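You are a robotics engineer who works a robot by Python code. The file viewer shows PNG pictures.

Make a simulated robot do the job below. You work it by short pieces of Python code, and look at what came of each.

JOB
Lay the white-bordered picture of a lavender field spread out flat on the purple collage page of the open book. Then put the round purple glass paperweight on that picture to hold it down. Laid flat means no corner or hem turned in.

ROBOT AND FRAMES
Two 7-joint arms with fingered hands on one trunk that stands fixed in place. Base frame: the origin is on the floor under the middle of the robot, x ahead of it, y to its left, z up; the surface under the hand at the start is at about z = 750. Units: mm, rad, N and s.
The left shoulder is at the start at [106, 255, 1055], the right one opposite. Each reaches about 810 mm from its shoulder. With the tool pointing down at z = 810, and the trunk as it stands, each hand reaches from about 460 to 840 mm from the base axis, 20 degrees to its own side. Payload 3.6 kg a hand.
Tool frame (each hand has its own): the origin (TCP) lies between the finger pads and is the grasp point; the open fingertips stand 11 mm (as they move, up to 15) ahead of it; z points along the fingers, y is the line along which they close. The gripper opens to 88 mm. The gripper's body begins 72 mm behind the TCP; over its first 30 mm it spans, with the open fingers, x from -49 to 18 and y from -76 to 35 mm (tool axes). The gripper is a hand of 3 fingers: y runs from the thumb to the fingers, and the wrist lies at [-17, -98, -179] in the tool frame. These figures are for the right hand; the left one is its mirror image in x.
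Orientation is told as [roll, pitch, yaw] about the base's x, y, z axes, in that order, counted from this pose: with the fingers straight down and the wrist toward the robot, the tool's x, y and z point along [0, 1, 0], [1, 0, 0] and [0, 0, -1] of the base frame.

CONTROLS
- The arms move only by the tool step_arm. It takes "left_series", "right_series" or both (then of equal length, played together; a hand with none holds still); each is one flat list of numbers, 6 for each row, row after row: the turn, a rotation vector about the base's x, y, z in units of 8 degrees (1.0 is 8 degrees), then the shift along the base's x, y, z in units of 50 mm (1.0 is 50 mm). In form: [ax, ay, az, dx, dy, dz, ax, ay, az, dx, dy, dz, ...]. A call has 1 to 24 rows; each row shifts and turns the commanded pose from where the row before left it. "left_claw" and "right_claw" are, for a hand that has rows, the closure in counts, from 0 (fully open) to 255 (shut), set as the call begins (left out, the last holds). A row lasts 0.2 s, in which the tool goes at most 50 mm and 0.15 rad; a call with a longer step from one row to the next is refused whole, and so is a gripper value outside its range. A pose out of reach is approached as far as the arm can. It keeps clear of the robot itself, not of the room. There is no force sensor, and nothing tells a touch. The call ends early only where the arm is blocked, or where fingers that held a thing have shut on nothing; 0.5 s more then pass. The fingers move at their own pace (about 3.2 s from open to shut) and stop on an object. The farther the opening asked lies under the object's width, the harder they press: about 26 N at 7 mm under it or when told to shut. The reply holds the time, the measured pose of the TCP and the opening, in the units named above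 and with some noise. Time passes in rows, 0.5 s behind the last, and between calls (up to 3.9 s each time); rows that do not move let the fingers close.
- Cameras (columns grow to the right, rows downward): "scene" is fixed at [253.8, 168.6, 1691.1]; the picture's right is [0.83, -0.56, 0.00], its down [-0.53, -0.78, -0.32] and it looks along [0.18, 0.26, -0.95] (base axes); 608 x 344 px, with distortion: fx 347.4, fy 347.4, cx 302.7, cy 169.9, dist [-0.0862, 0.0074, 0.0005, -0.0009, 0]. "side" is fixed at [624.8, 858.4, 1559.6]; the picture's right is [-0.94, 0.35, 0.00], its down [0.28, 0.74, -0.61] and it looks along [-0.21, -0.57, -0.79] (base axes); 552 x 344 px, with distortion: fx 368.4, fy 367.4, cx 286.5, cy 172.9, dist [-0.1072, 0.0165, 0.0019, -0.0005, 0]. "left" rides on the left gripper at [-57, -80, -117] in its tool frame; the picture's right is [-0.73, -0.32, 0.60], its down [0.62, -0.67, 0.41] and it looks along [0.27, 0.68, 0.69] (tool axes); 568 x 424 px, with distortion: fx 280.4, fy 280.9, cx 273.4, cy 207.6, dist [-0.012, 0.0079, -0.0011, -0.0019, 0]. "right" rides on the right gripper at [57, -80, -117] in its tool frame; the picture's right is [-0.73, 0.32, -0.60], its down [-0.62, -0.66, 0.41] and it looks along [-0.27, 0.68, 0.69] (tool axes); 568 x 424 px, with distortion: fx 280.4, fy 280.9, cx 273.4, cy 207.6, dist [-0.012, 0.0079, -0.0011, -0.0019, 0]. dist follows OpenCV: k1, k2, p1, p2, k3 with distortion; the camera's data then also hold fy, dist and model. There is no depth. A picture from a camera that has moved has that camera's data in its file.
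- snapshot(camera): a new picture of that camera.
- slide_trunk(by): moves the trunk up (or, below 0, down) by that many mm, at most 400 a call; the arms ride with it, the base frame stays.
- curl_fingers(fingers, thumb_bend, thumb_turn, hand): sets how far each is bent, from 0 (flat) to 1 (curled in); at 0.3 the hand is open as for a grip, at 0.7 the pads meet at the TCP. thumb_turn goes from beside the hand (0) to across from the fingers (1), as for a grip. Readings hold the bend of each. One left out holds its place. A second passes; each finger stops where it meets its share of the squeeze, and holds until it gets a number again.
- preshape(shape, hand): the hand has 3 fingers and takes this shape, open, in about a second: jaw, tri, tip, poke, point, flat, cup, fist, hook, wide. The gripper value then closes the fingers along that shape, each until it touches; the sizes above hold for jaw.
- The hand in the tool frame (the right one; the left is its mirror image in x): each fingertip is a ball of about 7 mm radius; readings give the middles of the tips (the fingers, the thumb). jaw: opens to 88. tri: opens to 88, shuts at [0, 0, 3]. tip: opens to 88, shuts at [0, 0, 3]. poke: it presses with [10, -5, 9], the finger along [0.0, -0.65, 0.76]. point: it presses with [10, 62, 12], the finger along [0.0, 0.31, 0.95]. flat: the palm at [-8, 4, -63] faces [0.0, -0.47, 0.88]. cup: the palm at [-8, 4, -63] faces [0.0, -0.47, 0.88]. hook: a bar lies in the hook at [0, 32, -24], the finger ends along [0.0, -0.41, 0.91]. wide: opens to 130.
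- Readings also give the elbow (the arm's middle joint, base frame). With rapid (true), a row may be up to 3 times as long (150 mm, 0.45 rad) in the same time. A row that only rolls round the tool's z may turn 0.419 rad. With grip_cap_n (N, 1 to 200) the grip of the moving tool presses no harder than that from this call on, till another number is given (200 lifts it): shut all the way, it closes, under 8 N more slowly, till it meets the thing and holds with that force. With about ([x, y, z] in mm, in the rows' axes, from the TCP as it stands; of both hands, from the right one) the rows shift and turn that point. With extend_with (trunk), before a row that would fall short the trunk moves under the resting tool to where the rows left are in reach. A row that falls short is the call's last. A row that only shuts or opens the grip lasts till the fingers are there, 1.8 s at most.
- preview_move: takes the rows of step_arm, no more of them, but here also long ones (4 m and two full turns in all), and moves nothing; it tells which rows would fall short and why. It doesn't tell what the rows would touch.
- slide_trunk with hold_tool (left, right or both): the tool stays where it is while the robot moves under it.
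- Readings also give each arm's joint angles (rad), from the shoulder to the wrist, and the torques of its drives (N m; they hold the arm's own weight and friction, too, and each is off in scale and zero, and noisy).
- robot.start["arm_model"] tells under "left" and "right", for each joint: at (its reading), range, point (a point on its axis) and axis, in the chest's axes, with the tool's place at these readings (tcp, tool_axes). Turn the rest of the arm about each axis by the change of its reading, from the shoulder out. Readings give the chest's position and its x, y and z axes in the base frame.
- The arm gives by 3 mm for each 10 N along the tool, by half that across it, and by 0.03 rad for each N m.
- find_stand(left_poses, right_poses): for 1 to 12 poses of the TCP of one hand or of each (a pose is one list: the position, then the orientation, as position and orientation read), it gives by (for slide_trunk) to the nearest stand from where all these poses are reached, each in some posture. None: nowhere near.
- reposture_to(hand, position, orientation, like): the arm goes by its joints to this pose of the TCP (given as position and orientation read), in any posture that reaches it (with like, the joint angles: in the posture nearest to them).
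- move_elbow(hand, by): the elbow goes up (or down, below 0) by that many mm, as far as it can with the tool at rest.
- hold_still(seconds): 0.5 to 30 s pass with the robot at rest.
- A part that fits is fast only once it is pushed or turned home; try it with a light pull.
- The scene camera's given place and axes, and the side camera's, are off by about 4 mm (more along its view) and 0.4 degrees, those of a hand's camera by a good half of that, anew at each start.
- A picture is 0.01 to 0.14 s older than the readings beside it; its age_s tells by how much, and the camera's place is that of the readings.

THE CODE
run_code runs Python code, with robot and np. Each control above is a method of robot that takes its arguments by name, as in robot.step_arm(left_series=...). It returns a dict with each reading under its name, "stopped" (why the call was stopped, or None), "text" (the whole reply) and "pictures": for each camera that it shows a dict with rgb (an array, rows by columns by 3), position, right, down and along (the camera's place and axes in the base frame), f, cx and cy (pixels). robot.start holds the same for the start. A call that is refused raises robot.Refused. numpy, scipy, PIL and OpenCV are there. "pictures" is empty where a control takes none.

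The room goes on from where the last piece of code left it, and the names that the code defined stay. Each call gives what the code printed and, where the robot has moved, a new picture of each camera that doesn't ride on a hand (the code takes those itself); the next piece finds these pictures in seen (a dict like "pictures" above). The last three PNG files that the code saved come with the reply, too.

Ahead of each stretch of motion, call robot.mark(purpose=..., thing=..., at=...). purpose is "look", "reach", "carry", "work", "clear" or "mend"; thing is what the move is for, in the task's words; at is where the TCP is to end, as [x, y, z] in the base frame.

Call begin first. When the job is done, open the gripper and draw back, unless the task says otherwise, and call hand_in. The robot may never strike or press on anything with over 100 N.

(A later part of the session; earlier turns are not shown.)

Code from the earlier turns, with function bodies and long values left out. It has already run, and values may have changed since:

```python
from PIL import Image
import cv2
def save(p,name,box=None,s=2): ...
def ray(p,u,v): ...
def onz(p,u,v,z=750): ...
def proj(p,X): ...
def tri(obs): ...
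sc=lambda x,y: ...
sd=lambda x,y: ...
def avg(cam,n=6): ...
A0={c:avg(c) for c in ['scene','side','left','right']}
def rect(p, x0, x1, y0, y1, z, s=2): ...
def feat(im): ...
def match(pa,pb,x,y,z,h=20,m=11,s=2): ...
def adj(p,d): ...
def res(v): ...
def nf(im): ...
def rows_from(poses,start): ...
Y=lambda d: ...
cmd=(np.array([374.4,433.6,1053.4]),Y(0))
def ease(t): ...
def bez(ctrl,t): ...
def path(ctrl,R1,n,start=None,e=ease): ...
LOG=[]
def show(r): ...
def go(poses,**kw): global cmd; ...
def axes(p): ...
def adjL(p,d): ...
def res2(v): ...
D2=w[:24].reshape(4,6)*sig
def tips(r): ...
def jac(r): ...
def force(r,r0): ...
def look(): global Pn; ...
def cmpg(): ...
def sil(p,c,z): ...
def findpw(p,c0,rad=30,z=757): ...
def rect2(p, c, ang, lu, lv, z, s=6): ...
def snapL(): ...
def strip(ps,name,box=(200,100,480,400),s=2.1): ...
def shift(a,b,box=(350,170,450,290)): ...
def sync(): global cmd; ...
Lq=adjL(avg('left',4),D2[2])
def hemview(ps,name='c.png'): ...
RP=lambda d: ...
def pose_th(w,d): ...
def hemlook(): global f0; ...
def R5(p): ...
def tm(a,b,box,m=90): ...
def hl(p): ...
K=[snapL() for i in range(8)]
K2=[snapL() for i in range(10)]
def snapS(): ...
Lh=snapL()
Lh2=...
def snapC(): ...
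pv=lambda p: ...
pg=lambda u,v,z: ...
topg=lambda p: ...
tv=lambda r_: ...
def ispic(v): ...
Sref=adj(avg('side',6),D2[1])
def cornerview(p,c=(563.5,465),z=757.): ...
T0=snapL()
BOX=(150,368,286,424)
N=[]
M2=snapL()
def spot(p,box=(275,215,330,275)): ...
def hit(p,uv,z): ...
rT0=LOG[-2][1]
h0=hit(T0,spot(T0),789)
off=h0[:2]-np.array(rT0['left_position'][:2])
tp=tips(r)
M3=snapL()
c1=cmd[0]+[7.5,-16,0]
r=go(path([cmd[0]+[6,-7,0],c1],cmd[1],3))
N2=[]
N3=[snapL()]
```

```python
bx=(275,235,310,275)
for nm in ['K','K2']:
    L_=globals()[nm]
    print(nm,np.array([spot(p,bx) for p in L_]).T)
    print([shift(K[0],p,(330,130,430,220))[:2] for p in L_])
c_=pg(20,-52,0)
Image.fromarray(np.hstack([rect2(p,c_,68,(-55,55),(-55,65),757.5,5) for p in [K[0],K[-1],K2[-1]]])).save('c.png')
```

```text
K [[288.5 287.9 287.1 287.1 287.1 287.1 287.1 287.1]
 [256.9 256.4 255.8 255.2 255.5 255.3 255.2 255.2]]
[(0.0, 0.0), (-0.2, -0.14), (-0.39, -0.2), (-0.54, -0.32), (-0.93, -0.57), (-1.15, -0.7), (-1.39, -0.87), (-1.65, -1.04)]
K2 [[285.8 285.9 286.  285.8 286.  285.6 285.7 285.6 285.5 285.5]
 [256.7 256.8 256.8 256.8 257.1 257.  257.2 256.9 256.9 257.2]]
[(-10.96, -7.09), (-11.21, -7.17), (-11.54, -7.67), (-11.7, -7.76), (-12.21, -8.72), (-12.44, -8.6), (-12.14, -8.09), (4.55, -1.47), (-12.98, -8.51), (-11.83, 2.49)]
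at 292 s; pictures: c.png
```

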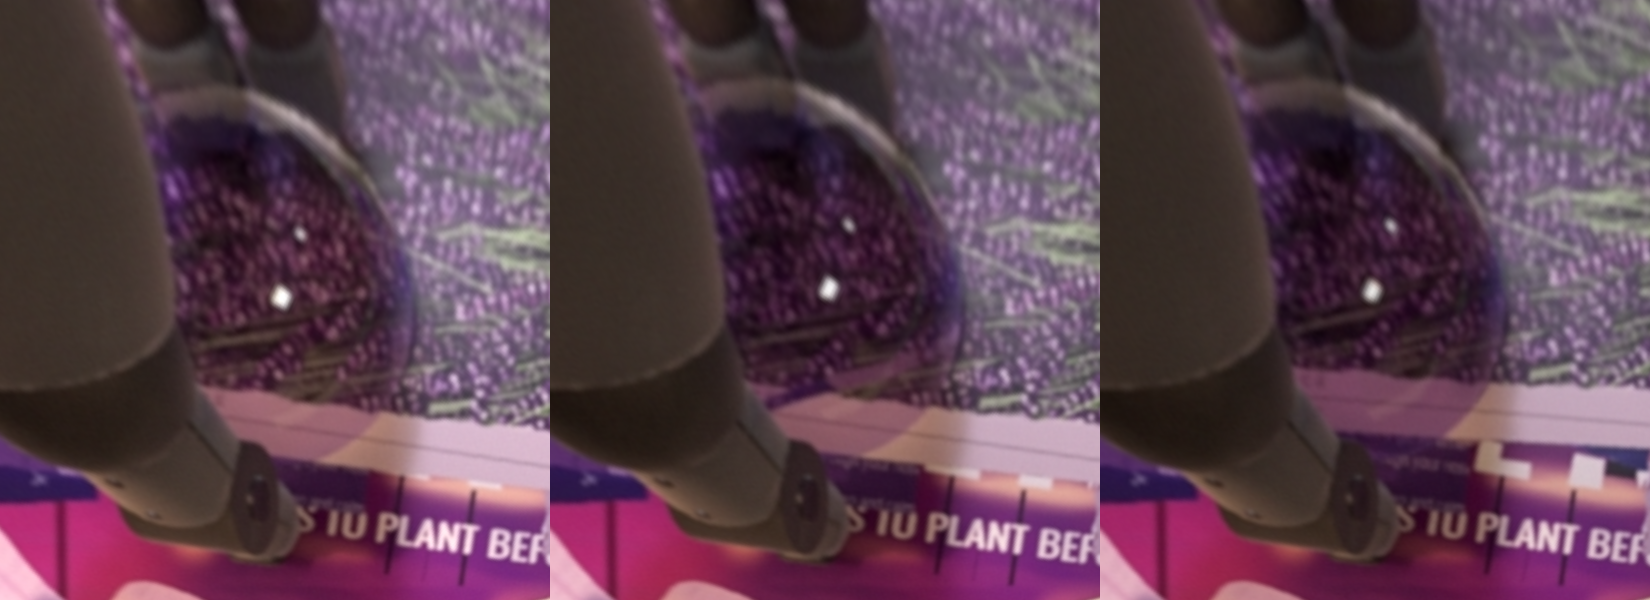

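```python
from scipy.optimize import minimize,brentq
g=np.arange(-29.5,30,1.);X_,Y_=np.meshgrid(g,g);m=X_**2+Y_**2<900;X_=X_[m];Y_=Y_[m]
def rim(db,ds,ks):
    k=np.clip(db-X_+.5,0,1)*(np.clip(ds-7-Y_+.5,0,1)*(1-ks)+ks*np.clip(ds-Y_+.5,0,1))/len(X_)
    A=np.stack([np.ones_like(X_),X_/30,Y_/30],1);q=np.array([1.,0,0])
    for _ in range(25):
        w=k*(A@q>0);q=np.linalg.solve(A.T@(A*w[:,None])+1e-7*np.eye(3),[1,0,0])
    return q[0]+np.hypot(q[1],q[2])
for ks in (1,.4):
    r0=rim(14,7.5,ks);print('ks',ks,'rim sink / uniform sink',round(r0,1))
    for db in (14,18,22,30):
        ds=brentq(lambda d:rim(db,d,ks)-r0,1.5,25,xtol=.1);print(db,round(ds,1),round(((X_<db)&(Y_<ds)).mean(),2))
save(Lq,'a.png',(120,280,568,424),3.6)
Image.fromarray(np.hstack([rect2(p,(553,514),60,(-170,170),(-330,-50),757.3,2.4) for p in [Sref,adj(A0['left'],np.zeros(6))]])).save('b.png')
```

```text
ks 1 rim sink / uniform sink 16.4
14 7.5 0.5
18 6.3 0.53
22 5.7 0.57
30 5.1 0.61
ks 0.4 rim sink / uniform sink 36.3
14 7.5 0.5
18 6.7 0.55
22 6.2 0.57
30 5.7 0.63
at 292 s; pictures: a.png, b.png
```

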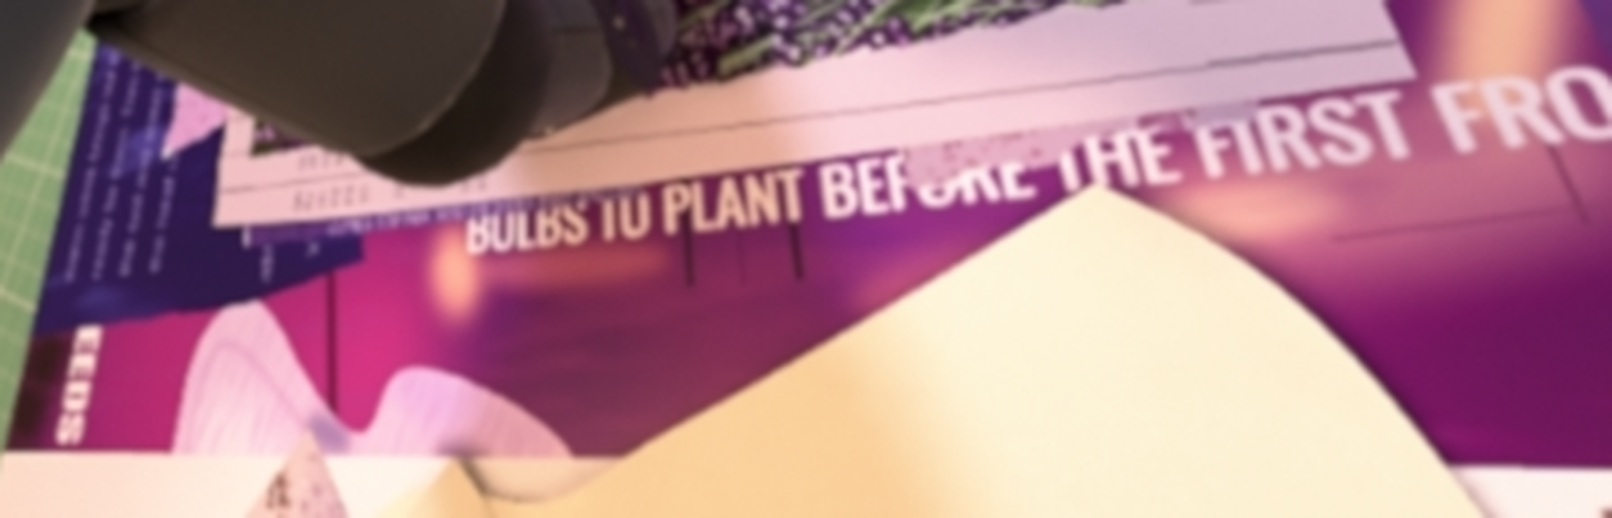

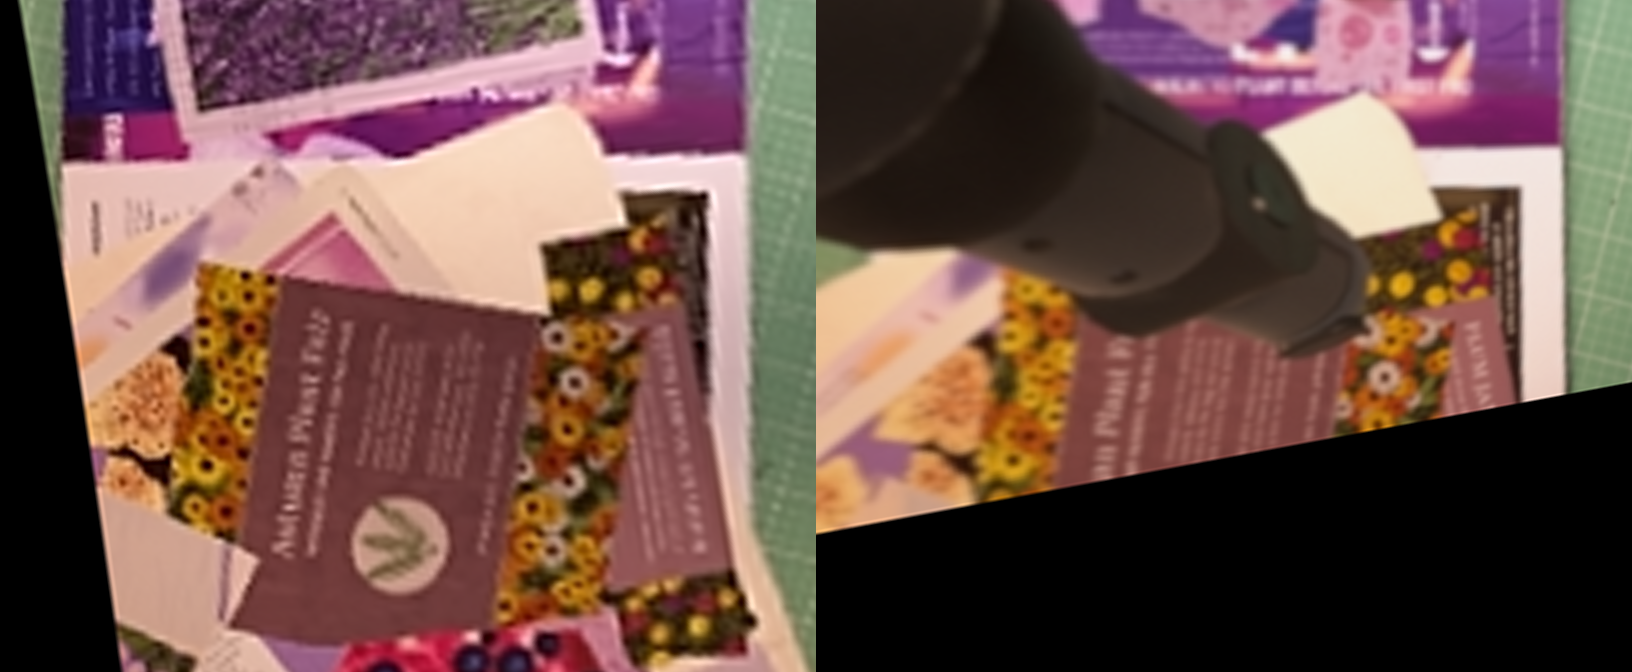

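```python
sync()
robot.mark(purpose='mend',thing='round purple glass paperweight: slid half off the picture, grip it anew',at=[574,448,770])
dz=770.0-r['left_position'][2]
c1=cmd[0]+[1.2,0.6,dz]
r=go(path([c1],cmd[1],2)+[(c1,cmd[1])]*7,left_claw=255,grip_cap_n=200)
G0=snapL();G0b=snapL();print(G0.get('age_s'),G0b.get('age_s'),spot(G0,(270,225,315,275)))
Image.fromarray(np.hstack([np.asarray(p['rgb']).astype(np.uint8)[180:370,210:380] for p in [T0,G0]])).resize((1700,950),Image.LANCZOS).save('c.png')
```

```text
sync [573.  446.5 772. ] [573.1 447.4 772.9]
cmd [574.3 448.  768.7]
stopped None
time_s 298.7
left_position [573.4, 448.1, 769.9]
left_orientation [0.006, 0.009, -0.366]
left_gripper_width 52.5
left_bend [0.47, 0.45, 1.0]
left_fingertips [[-10.6, 31.5, 2.8], [10.3, 32.7, 2.1], [0.6, -36.1, 3.1]]
left_joint angles [-0.674, 2.421, -0.089, 1.59, 0.899, 0.265, 1.216]
left_joint torques [16.08, 9.3, 3.51, -3.22, 0.04, 0.39, 0.09]
left_elbow [306.9, 458.9, 1176.7]
chest position [91.0, 0.8, 1058.2]
0.076 0.076 [292.3 262.1]
at 299 s; pictures: scene, side, c.png
```

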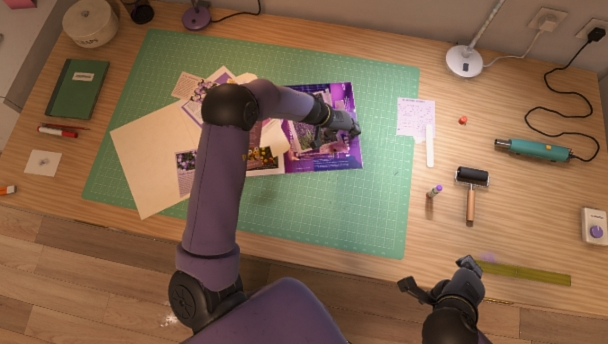

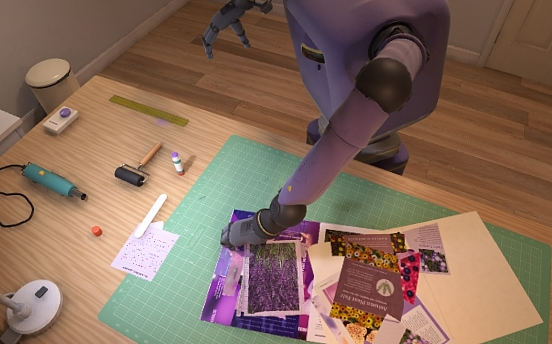

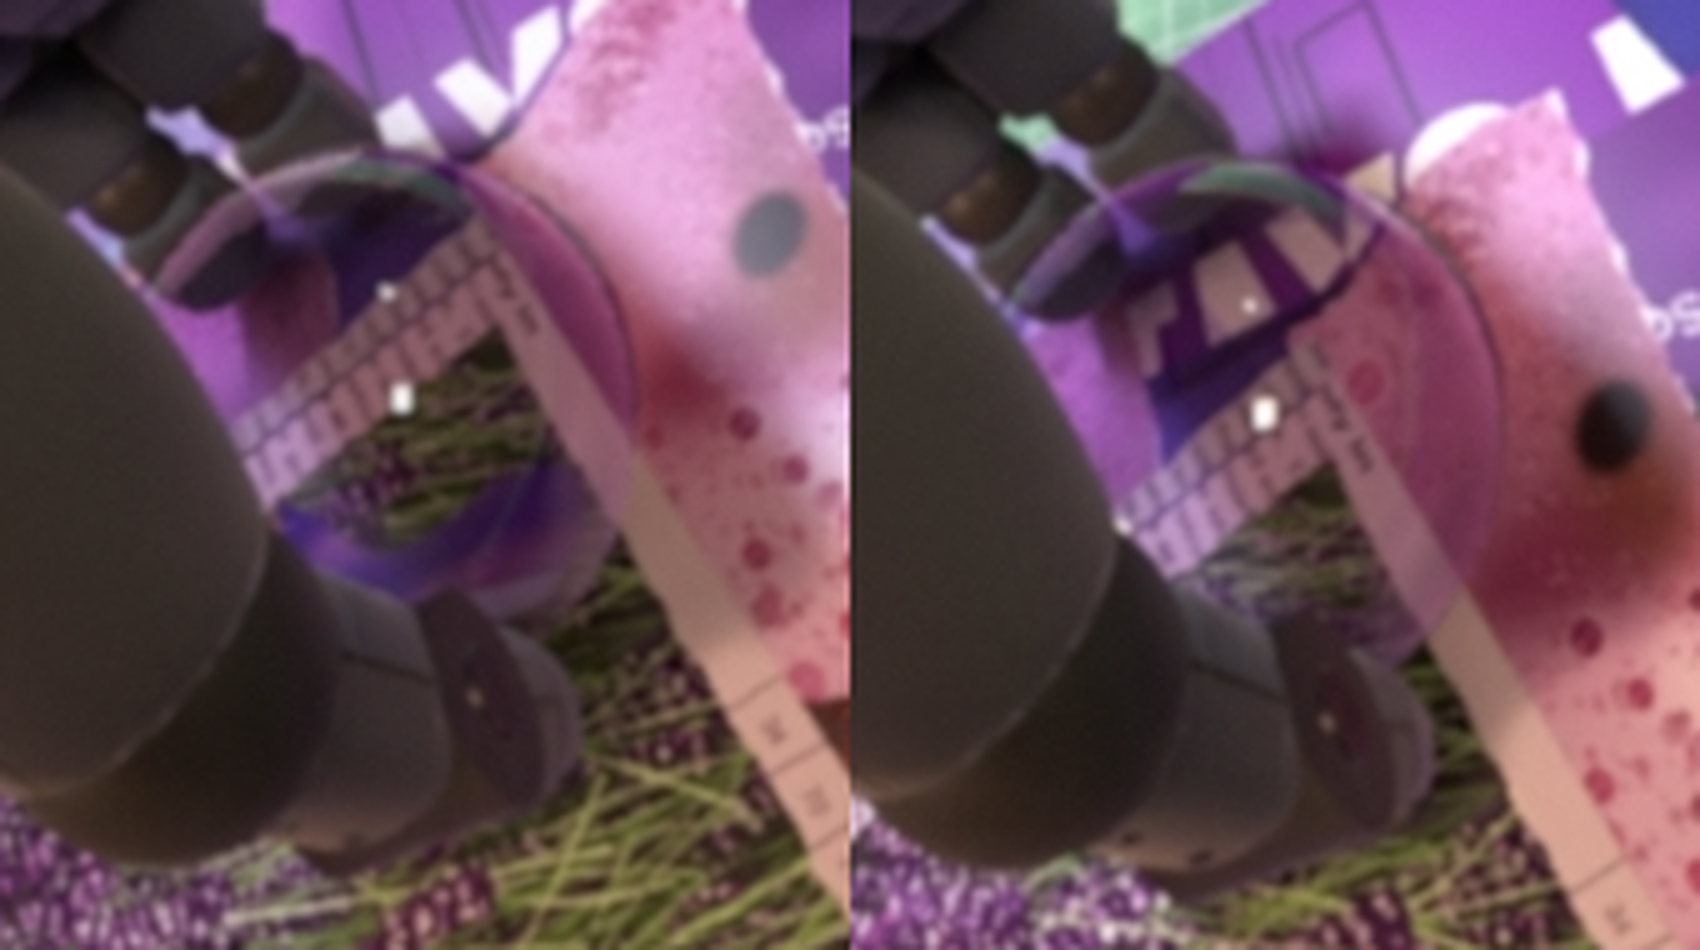

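```python
robot.mark(purpose='carry',thing='round purple glass paperweight',at=[557.5,479,769])
c0=cmd[0].copy()
r=go(path([c0+[0,0,8],c0+[-1,2,11]],cmd[1],2))
g_=snapL();print(spot(g_,(270,225,315,285)))
if np.linalg.norm(spot(g_,(270,225,315,285))-[292.3,262.1])<2.5:
    r=go(path([c0+[-7,13,15],(557.5,479,782),(557.5,479,773)],cmd[1],5));rh=r
look();cmpg()
im=cornerview(Pn['left'],(555.7,479.8),758.5);cv2.circle(im,(350,350),150,(255,255,0),1)
Image.fromarray(np.hstack([cv2.resize(im,(754,754))[:754],pv(Pn['side'])[:754]])).save('b.png')
```

```text
cmd [573.3 450.  779.7]
stopped None
time_s 299.4
left_position [573.8, 450.4, 779.4]
left_orientation [0.006, 0.007, -0.367]
left_gripper_width 52.0
left_bend [0.47, 0.46, 1.0]
left_fingertips [[-10.6, 31.5, 2.8], [10.3, 32.7, 2.1], [0.8, -35.0, 2.9]]
left_joint angles [-0.639, 2.438, -0.12, 1.602, 0.894, 0.281, 1.236]
left_joint torques [17.27, 9.85, 3.75, -4.06, 0.08, 0.5, 0.1]
left_elbow [305.5, 457.7, 1184.3]
chest position [91.3, 0.9, 1058.2]
[293.  262.4]
cmd [557.5 479.  773. ]
stopped None
time_s 300.7
left_position [556.5, 479.8, 773.1]
left_orientation [0.006, 0.007, -0.367]
left_gripper_width 52.0
left_bend [0.47, 0.46, 1.0]
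left_fingertips [[-10.6, 31.5, 2.8], [10.3, 32.7, 2.1], [0.8, -35.0, 2.9]]
left_joint angles [-0.627, 2.381, -0.173, 1.58, 0.86, 0.33, 1.21]
left_joint torques [16.41, 9.7, 4.24, -3.69, 0.11, 0.33, 0.03]
left_elbow [294.0, 471.3, 1179.2]
chest position [91.3, 1.1, 1058.2]
at 301 s; pictures: scene, side, a.png, c.png, b.png
```

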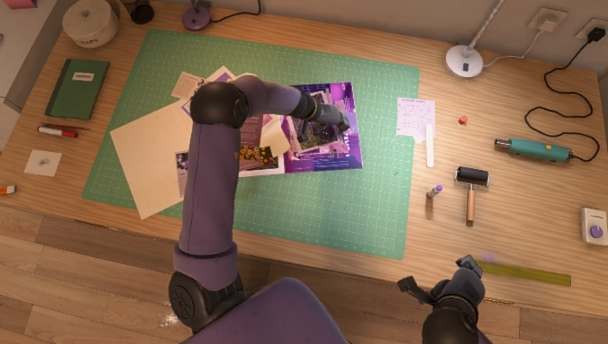

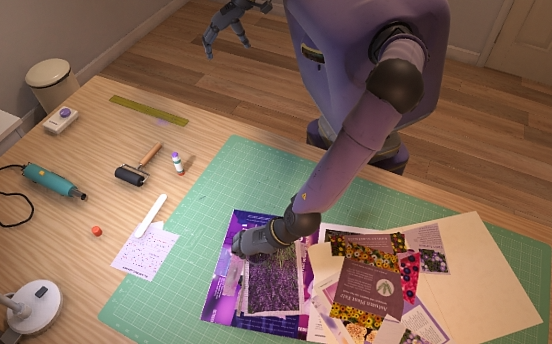

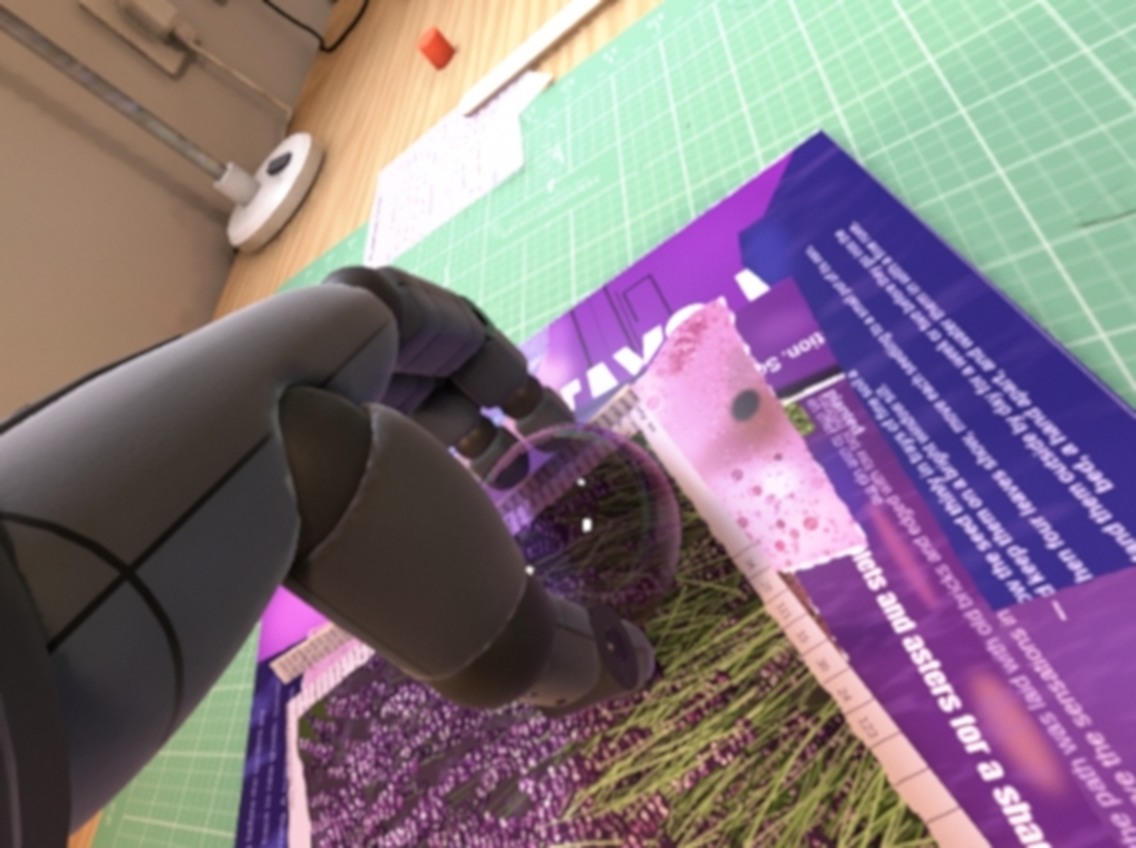

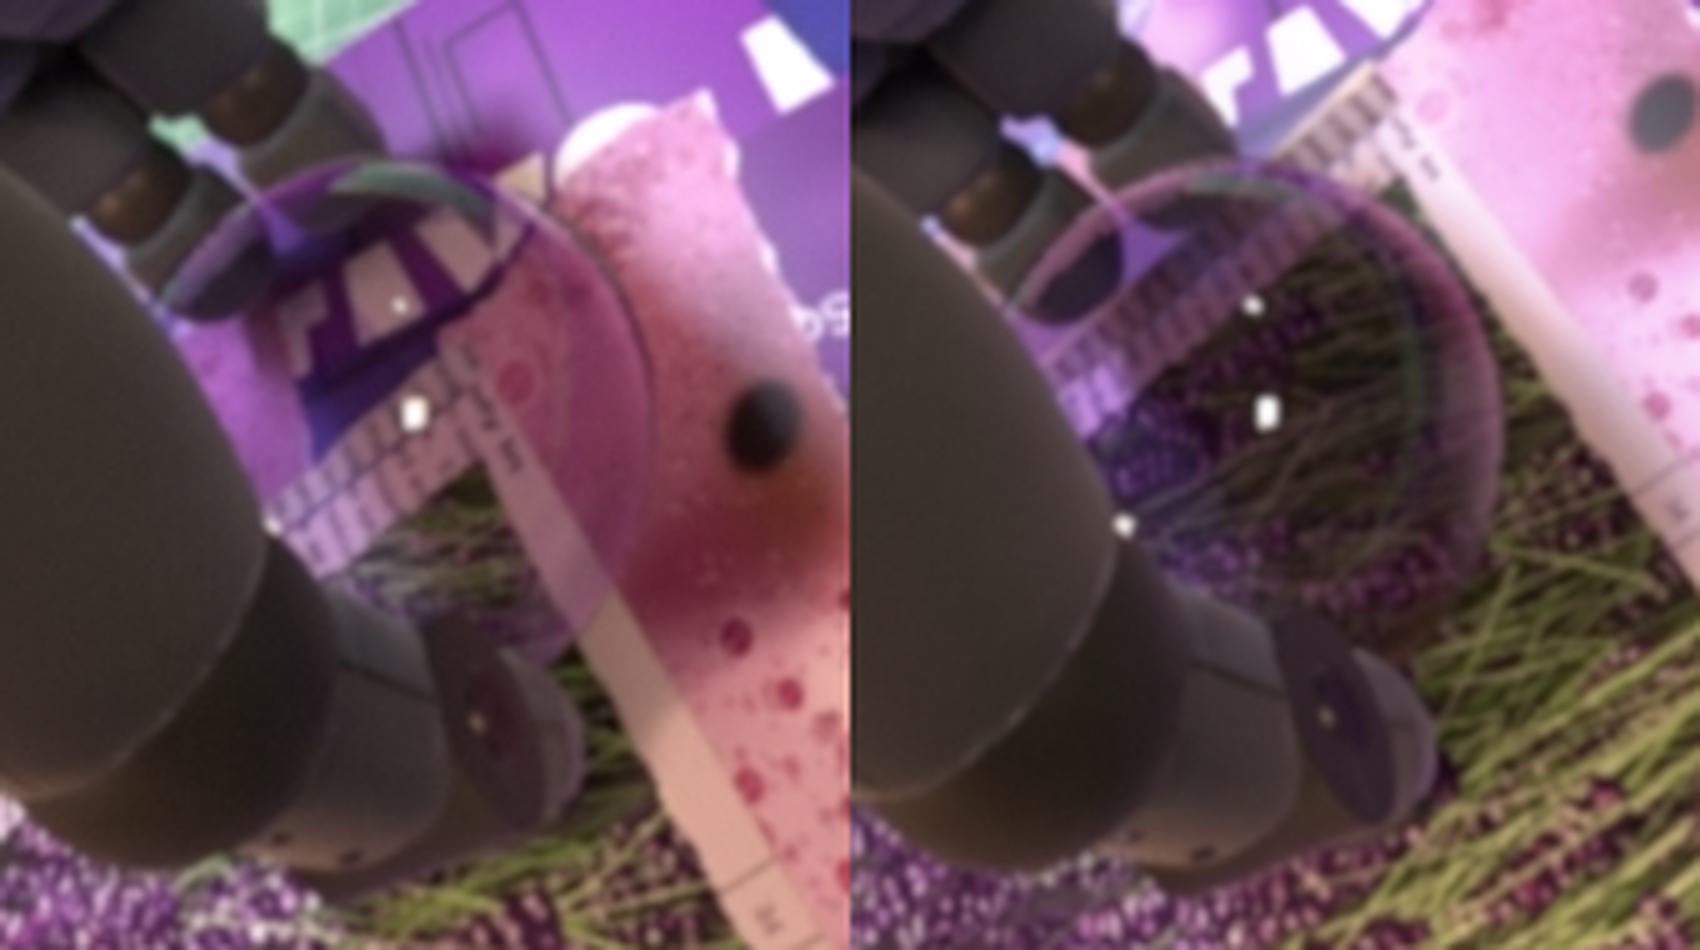

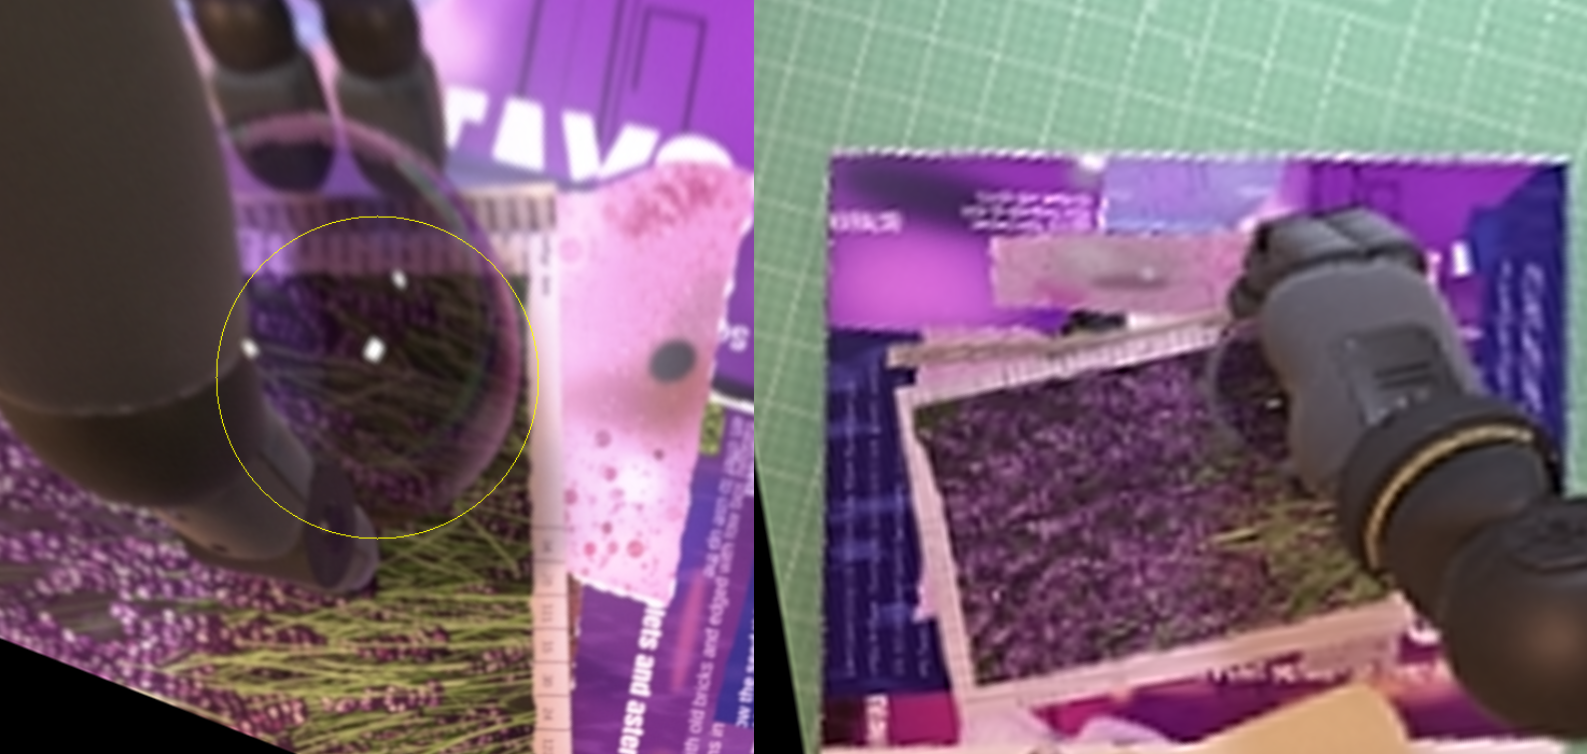

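```python
r=go(path([(557.3,479.2,768.6)],cmd[1],3));print('F',force(r,rh))
T2=snapL();T2b=snapL();print(T2.get('age_s'),T2b.get('age_s'))
look()
im=cornerview(Pn['left'],(555.7,479.8),758.5);cv2.circle(im,(350,350),150,(255,255,0),1)
Image.fromarray(np.hstack([cv2.resize(im,(754,754))[:754],pv(Pn['side'])[:754]])).save('b.png')
```

```text
cmd [557.3 479.2 768.6]
stopped None
time_s 301.6
left_position [556.4, 478.2, 769.1]
left_orientation [0.006, 0.007, -0.367]
left_gripper_width 52.0
left_bend [0.47, 0.46, 1.0]
left_fingertips [[-10.6, 31.5, 2.8], [10.3, 32.7, 2.1], [0.8, -35.0, 2.9]]
left_joint angles [-0.639, 2.374, -0.159, 1.574, 0.86, 0.325, 1.203]
left_joint torques [14.29, 10.1, 2.88, -3.49, 0.02, 0.28, 0.07]
left_elbow [292.8, 475.5, 1176.8]
chest position [90.9, 0.8, 1058.3]
F [ 0.9 -0.4  2.2]
0.101 0.101
at 302 s; pictures: scene, side, a.png, b.png
```

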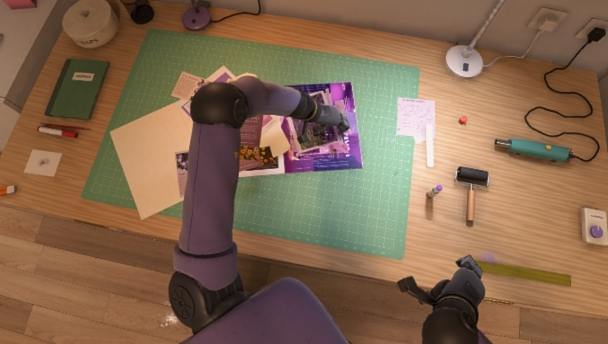

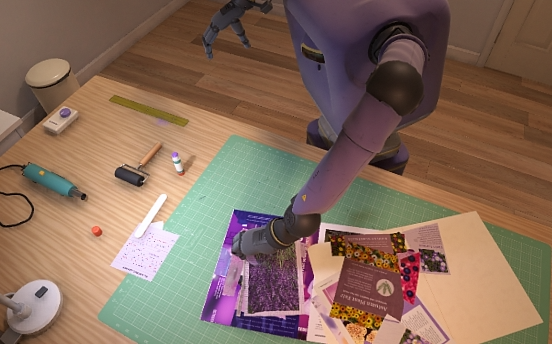

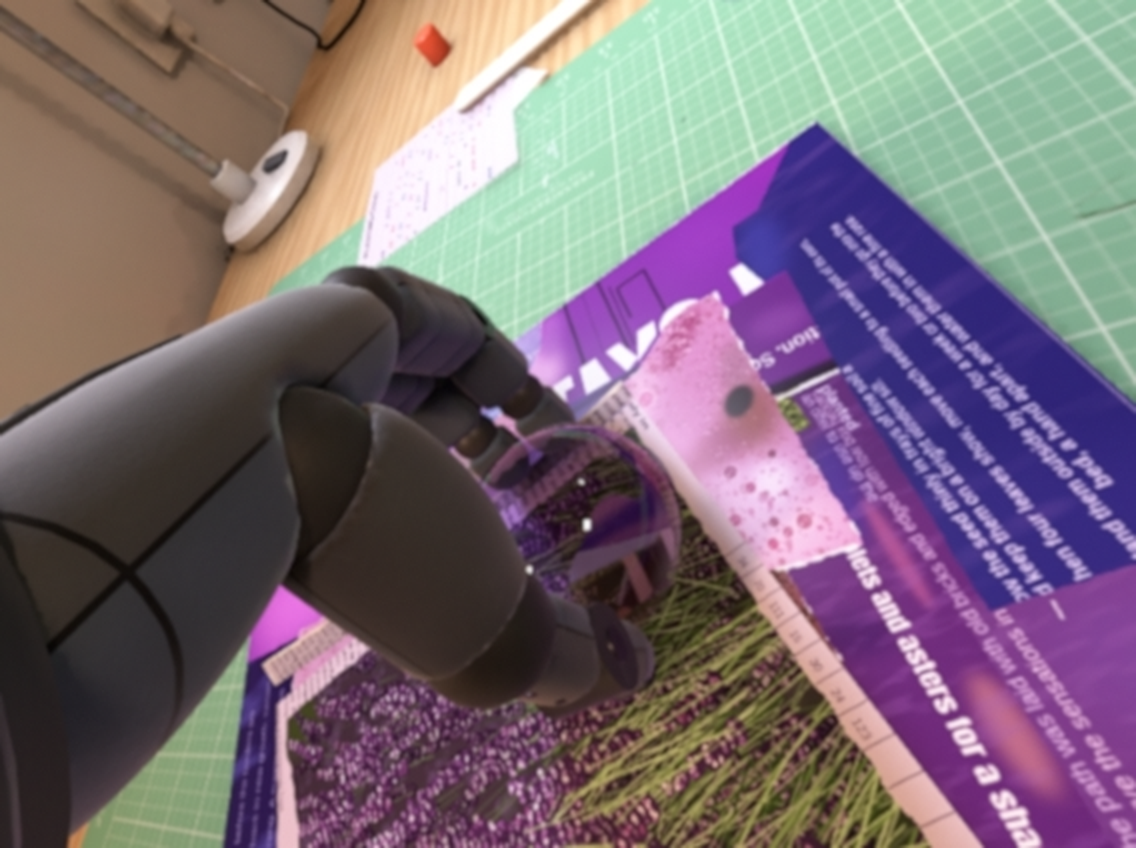

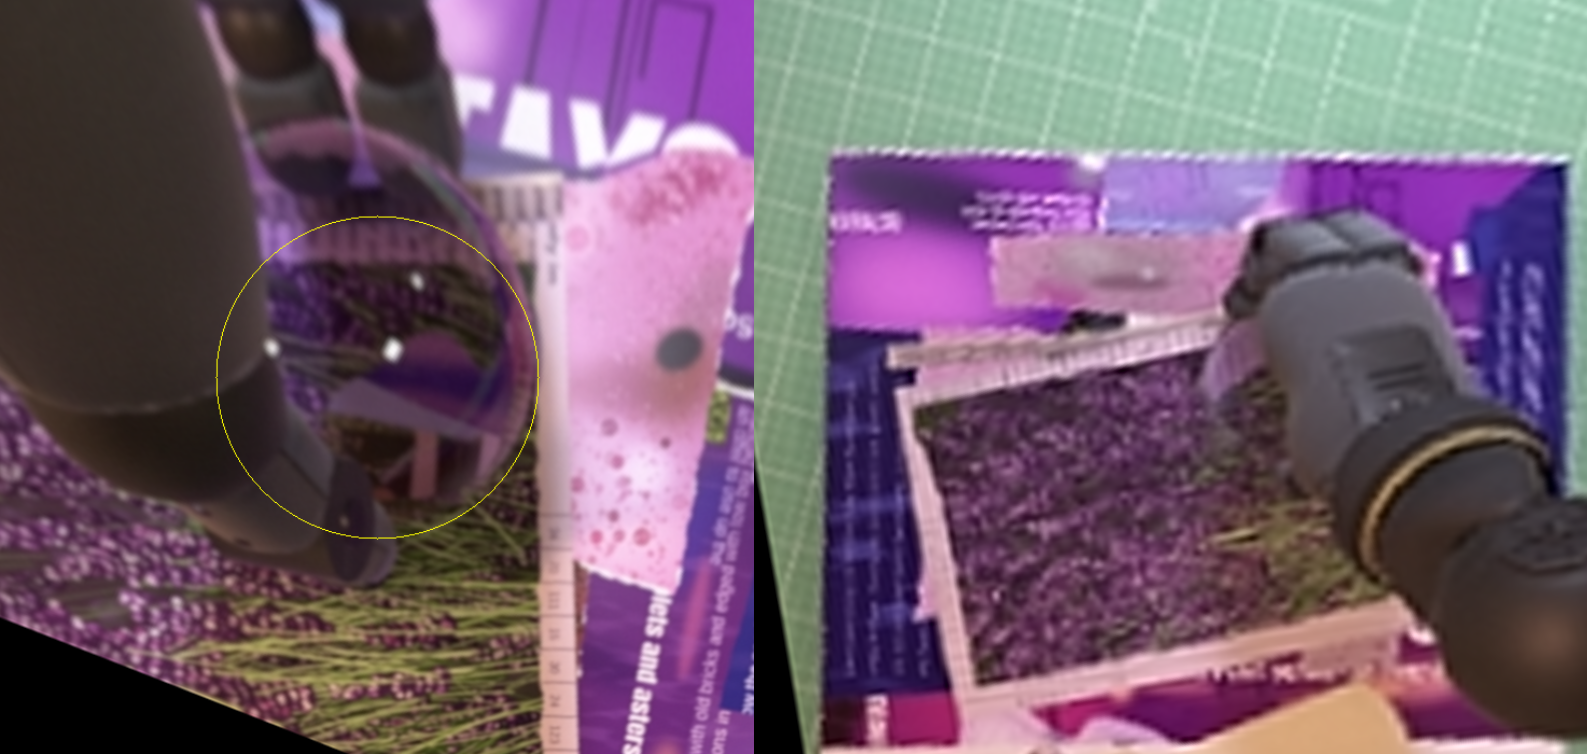

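```python
print(list(r['pictures'].keys()))
ims=[]
for p,bx in [(K2[-1],(275,235,310,275)),(Lh,(320,275,355,305)),(Lh2,(275,235,310,255))]:
    s_=spot(p,bx);c=hit(p,s_,784)[:2]-(hit(T0,spot(T0),786)[:2]-np.array(rT0['left_position'][:2]))
    u_,v_=topg(c);print(s_,c,u_,v_)
    im=pv(p).copy();cv2.circle(im,(int((170-u_)*2.6),int((170-v_)*2.6)),78,(255,255,0),1);ims.append(im[:,60:660])
Image.fromarray(np.hstack(ims)).save('c.png')
ps=path([cmd[0]+[3,-2,45],cmd[0]+[0,0,110],(450,570,915)],Y(-21),7)
print(robot.preview_move(left_series=rows_from(ps,cmd))['text'][:100]);print(np.array([p[0] for p in ps]))
```

```text
[]
[285.5 257.2] [518.7 558.5] 21.430942990940974 -51.93485684367671
[337.3 291.5] [584.7 553.7] 50.20220642278838 7.617817691022896
[290.7 243.6] [594.6 553. ] 54.592732732764105 16.479324407196273
every row is in reach
left fingertips at the last pose, as now bent (base frame): [[476.0, 549.0, 91
[[557.7 478.9 776.3]
 [557.6 479.1 797.3]
 [552.1 483.9 828.1]
 [534.2 498.9 861.7]
 [502.3 525.8 890.4]
 [466.9 555.7 908.7]
 [450.  570.  915. ]]
at 302 s; pictures: scene, side, c.png
```

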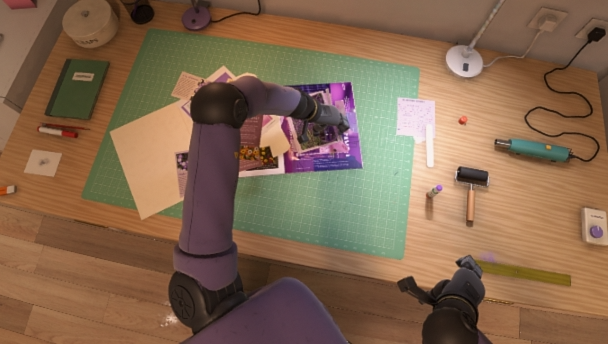

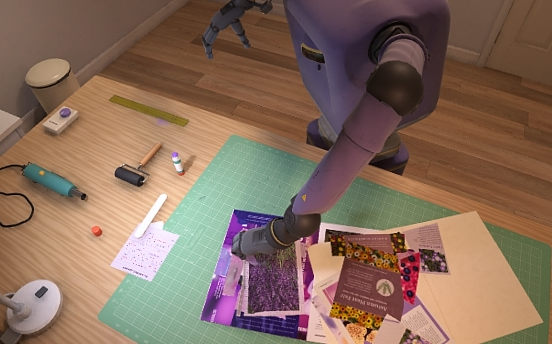

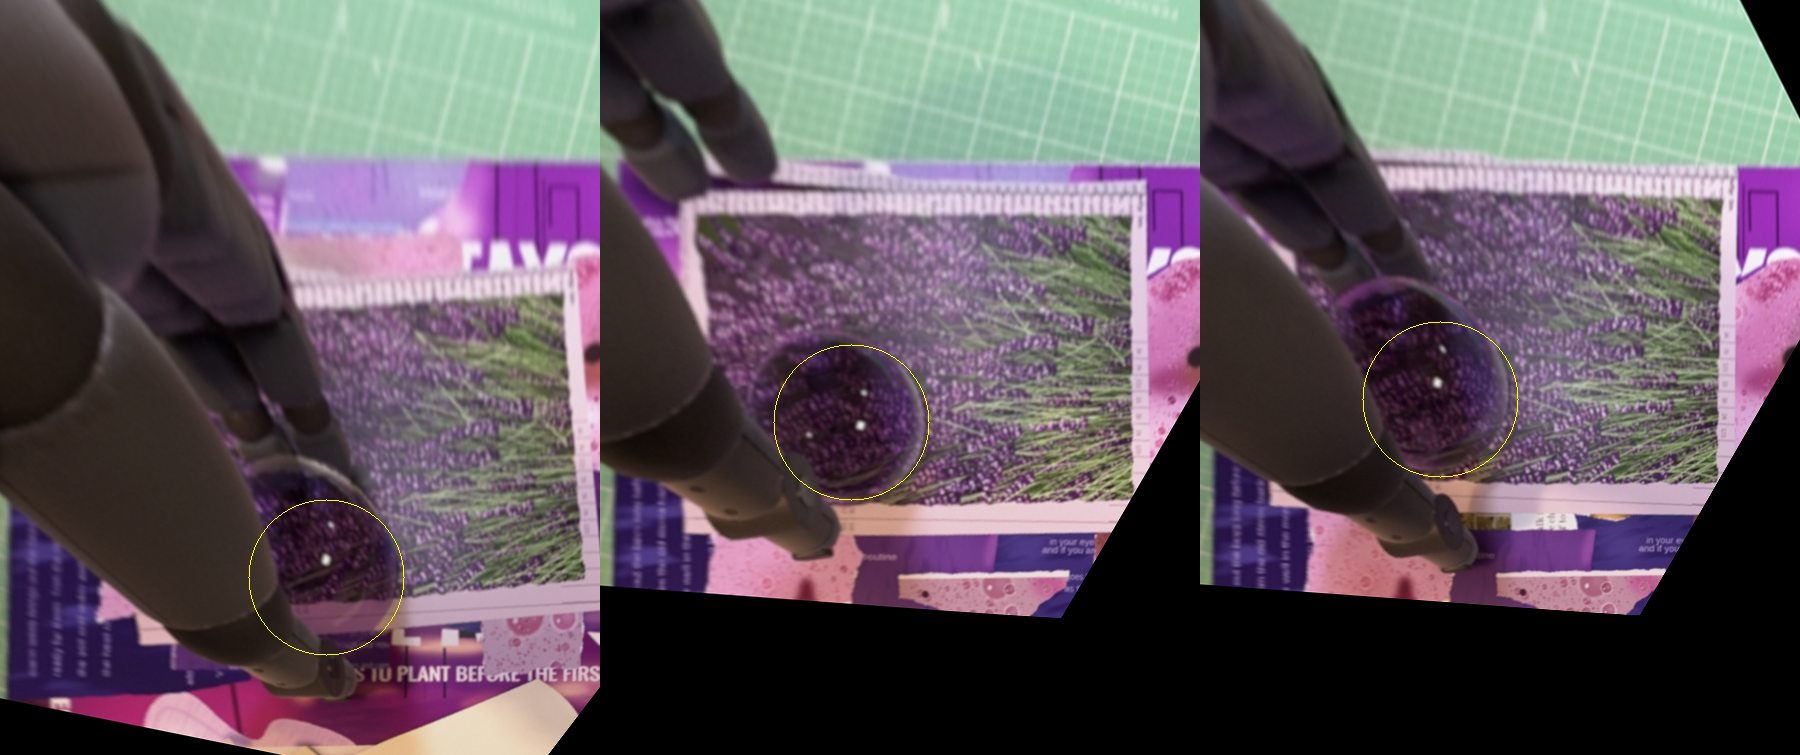

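```python
robot.mark(purpose='clear',thing='round purple glass paperweight',at=[450,570,915])
c0=cmd[0].copy()
ps=[(c0+[0,0,dz],cmd[1]) for dz in (-0.6,-1.3,-0.6)]
ps+=path([c0+[4,-3,45],c0+[2,-2,110],(450,570,915)],Y(-21),7,start=ps[-1])
r=go(ps,left_claw=0)
E1=snapL();E2=snapS()
Image.fromarray(np.hstack([rect2(p,(553,514),60,(-150,170),(-130,130),757.3,2.4) for p in (E1,E2)])).save('b.png',compress_level=1)
```

```text
Traceback (most recent call last):
  File "code91", line 5, in <module>
    r=go(ps,left_claw=0)
  File "code8", line 16, in go
    r=robot.step_arm(left_series=rows_from(poses,cmd),**kw)
Refused: row 8 steps farther than a row can; nothing moved
at 302 s; pictures: scene, side
```

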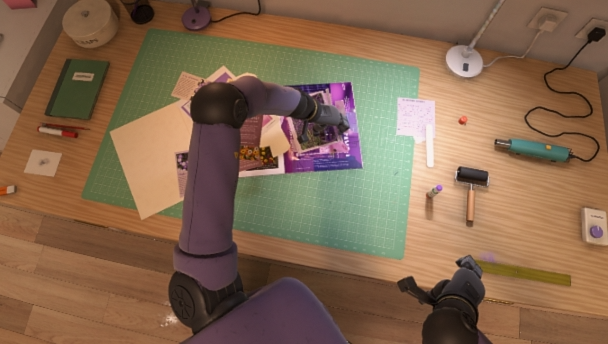

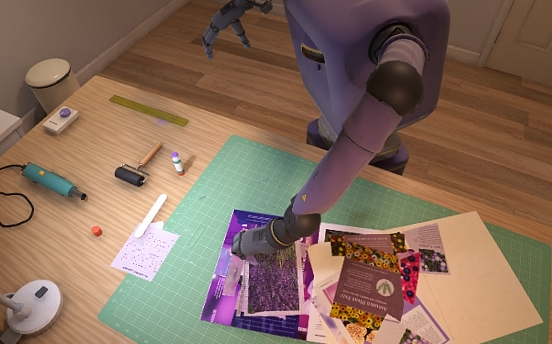

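```python
robot.mark(purpose='clear',thing='round purple glass paperweight',at=[460,562,912])
c0=cmd[0].copy()
ps=[(c0+[0,0,dz],cmd[1]) for dz in (-0.6,-1.3,-0.6)]
ps+=path([c0+[4,-3,45],c0+[2,-2,110],(460,562,912)],Y(-21),7,start=ps[-1])
assert np.linalg.norm(np.diff([p[0] for p in ps],axis=0),axis=1).max()<49.5
r=go(ps,left_claw=0)
E1=snapL();E2=snapS()
Image.fromarray(np.hstack([rect2(p,(553,514),60,(-150,170),(-130,130),757.3,2.4) for p in (E1,E2)])).save('b.png',compress_level=1)
```

```text
cmd [460. 562. 912.]
stopped None
time_s 304.8
left_position [460.1, 563.3, 910.3]
left_orientation [0.002, -0.001, -0.366]
left_gripper_width 85.2
left_bend [0.3, 0.18, 0.98]
left_fingertips [[-10.3, 50.5, 3.8], [10.3, 51.0, 2.5], [-0.6, -52.3, 1.1]]
left_joint angles [0.016, 2.386, -0.667, 1.672, 0.367, 0.625, 1.555]
left_joint torques [8.6, 16.92, 3.64, -4.43, 0.15, 0.25, 0.05]
left_elbow [175.5, 479.7, 1260.1]
chest position [90.6, 1.0, 1058.1]
at 305 s; pictures: scene, side, b.png
```

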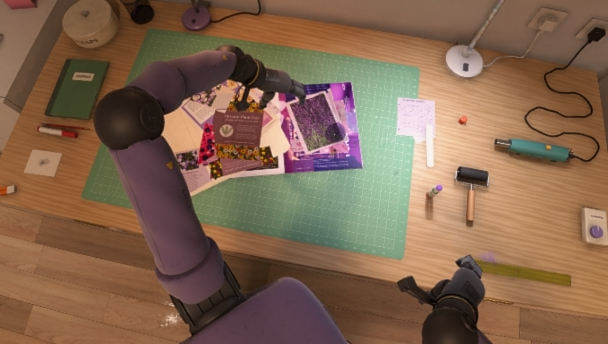

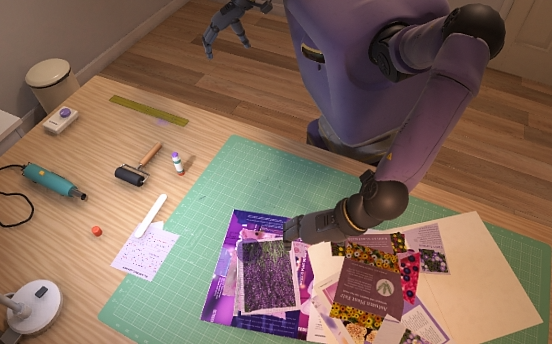

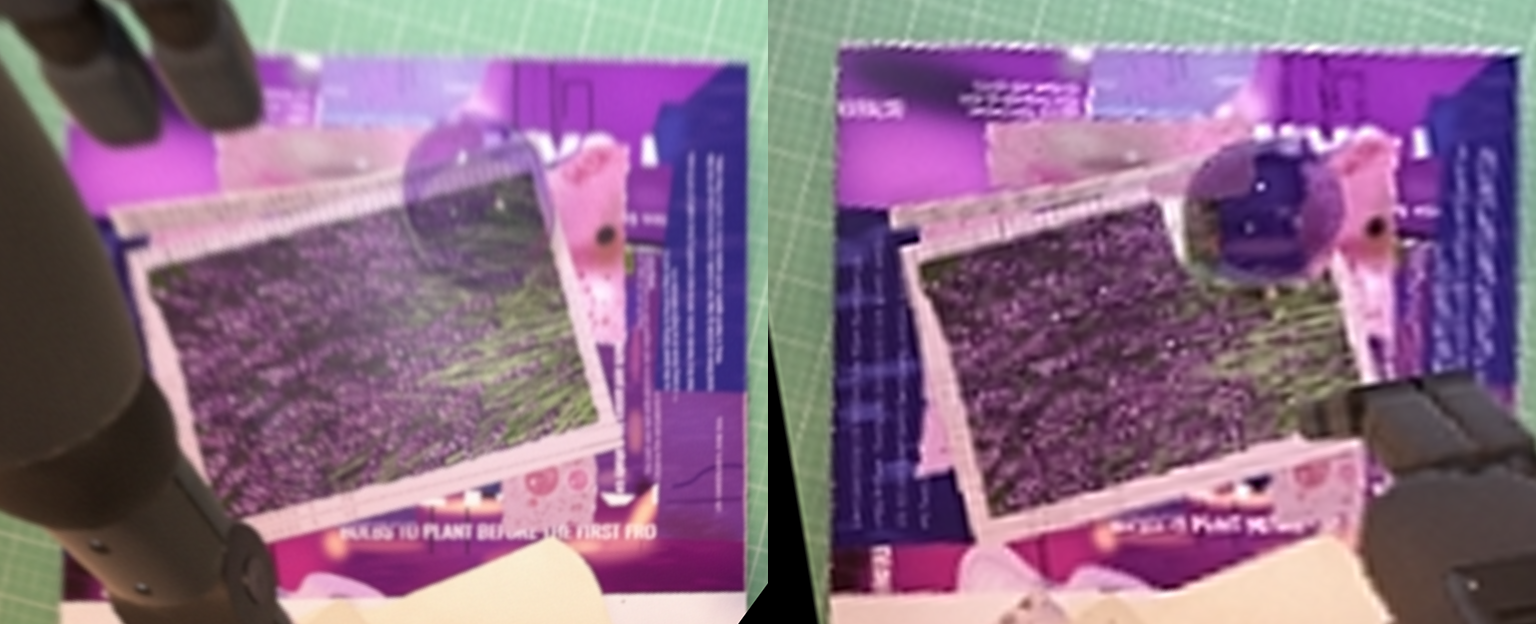

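Request:
hand_in()

```text
Handed in.
```

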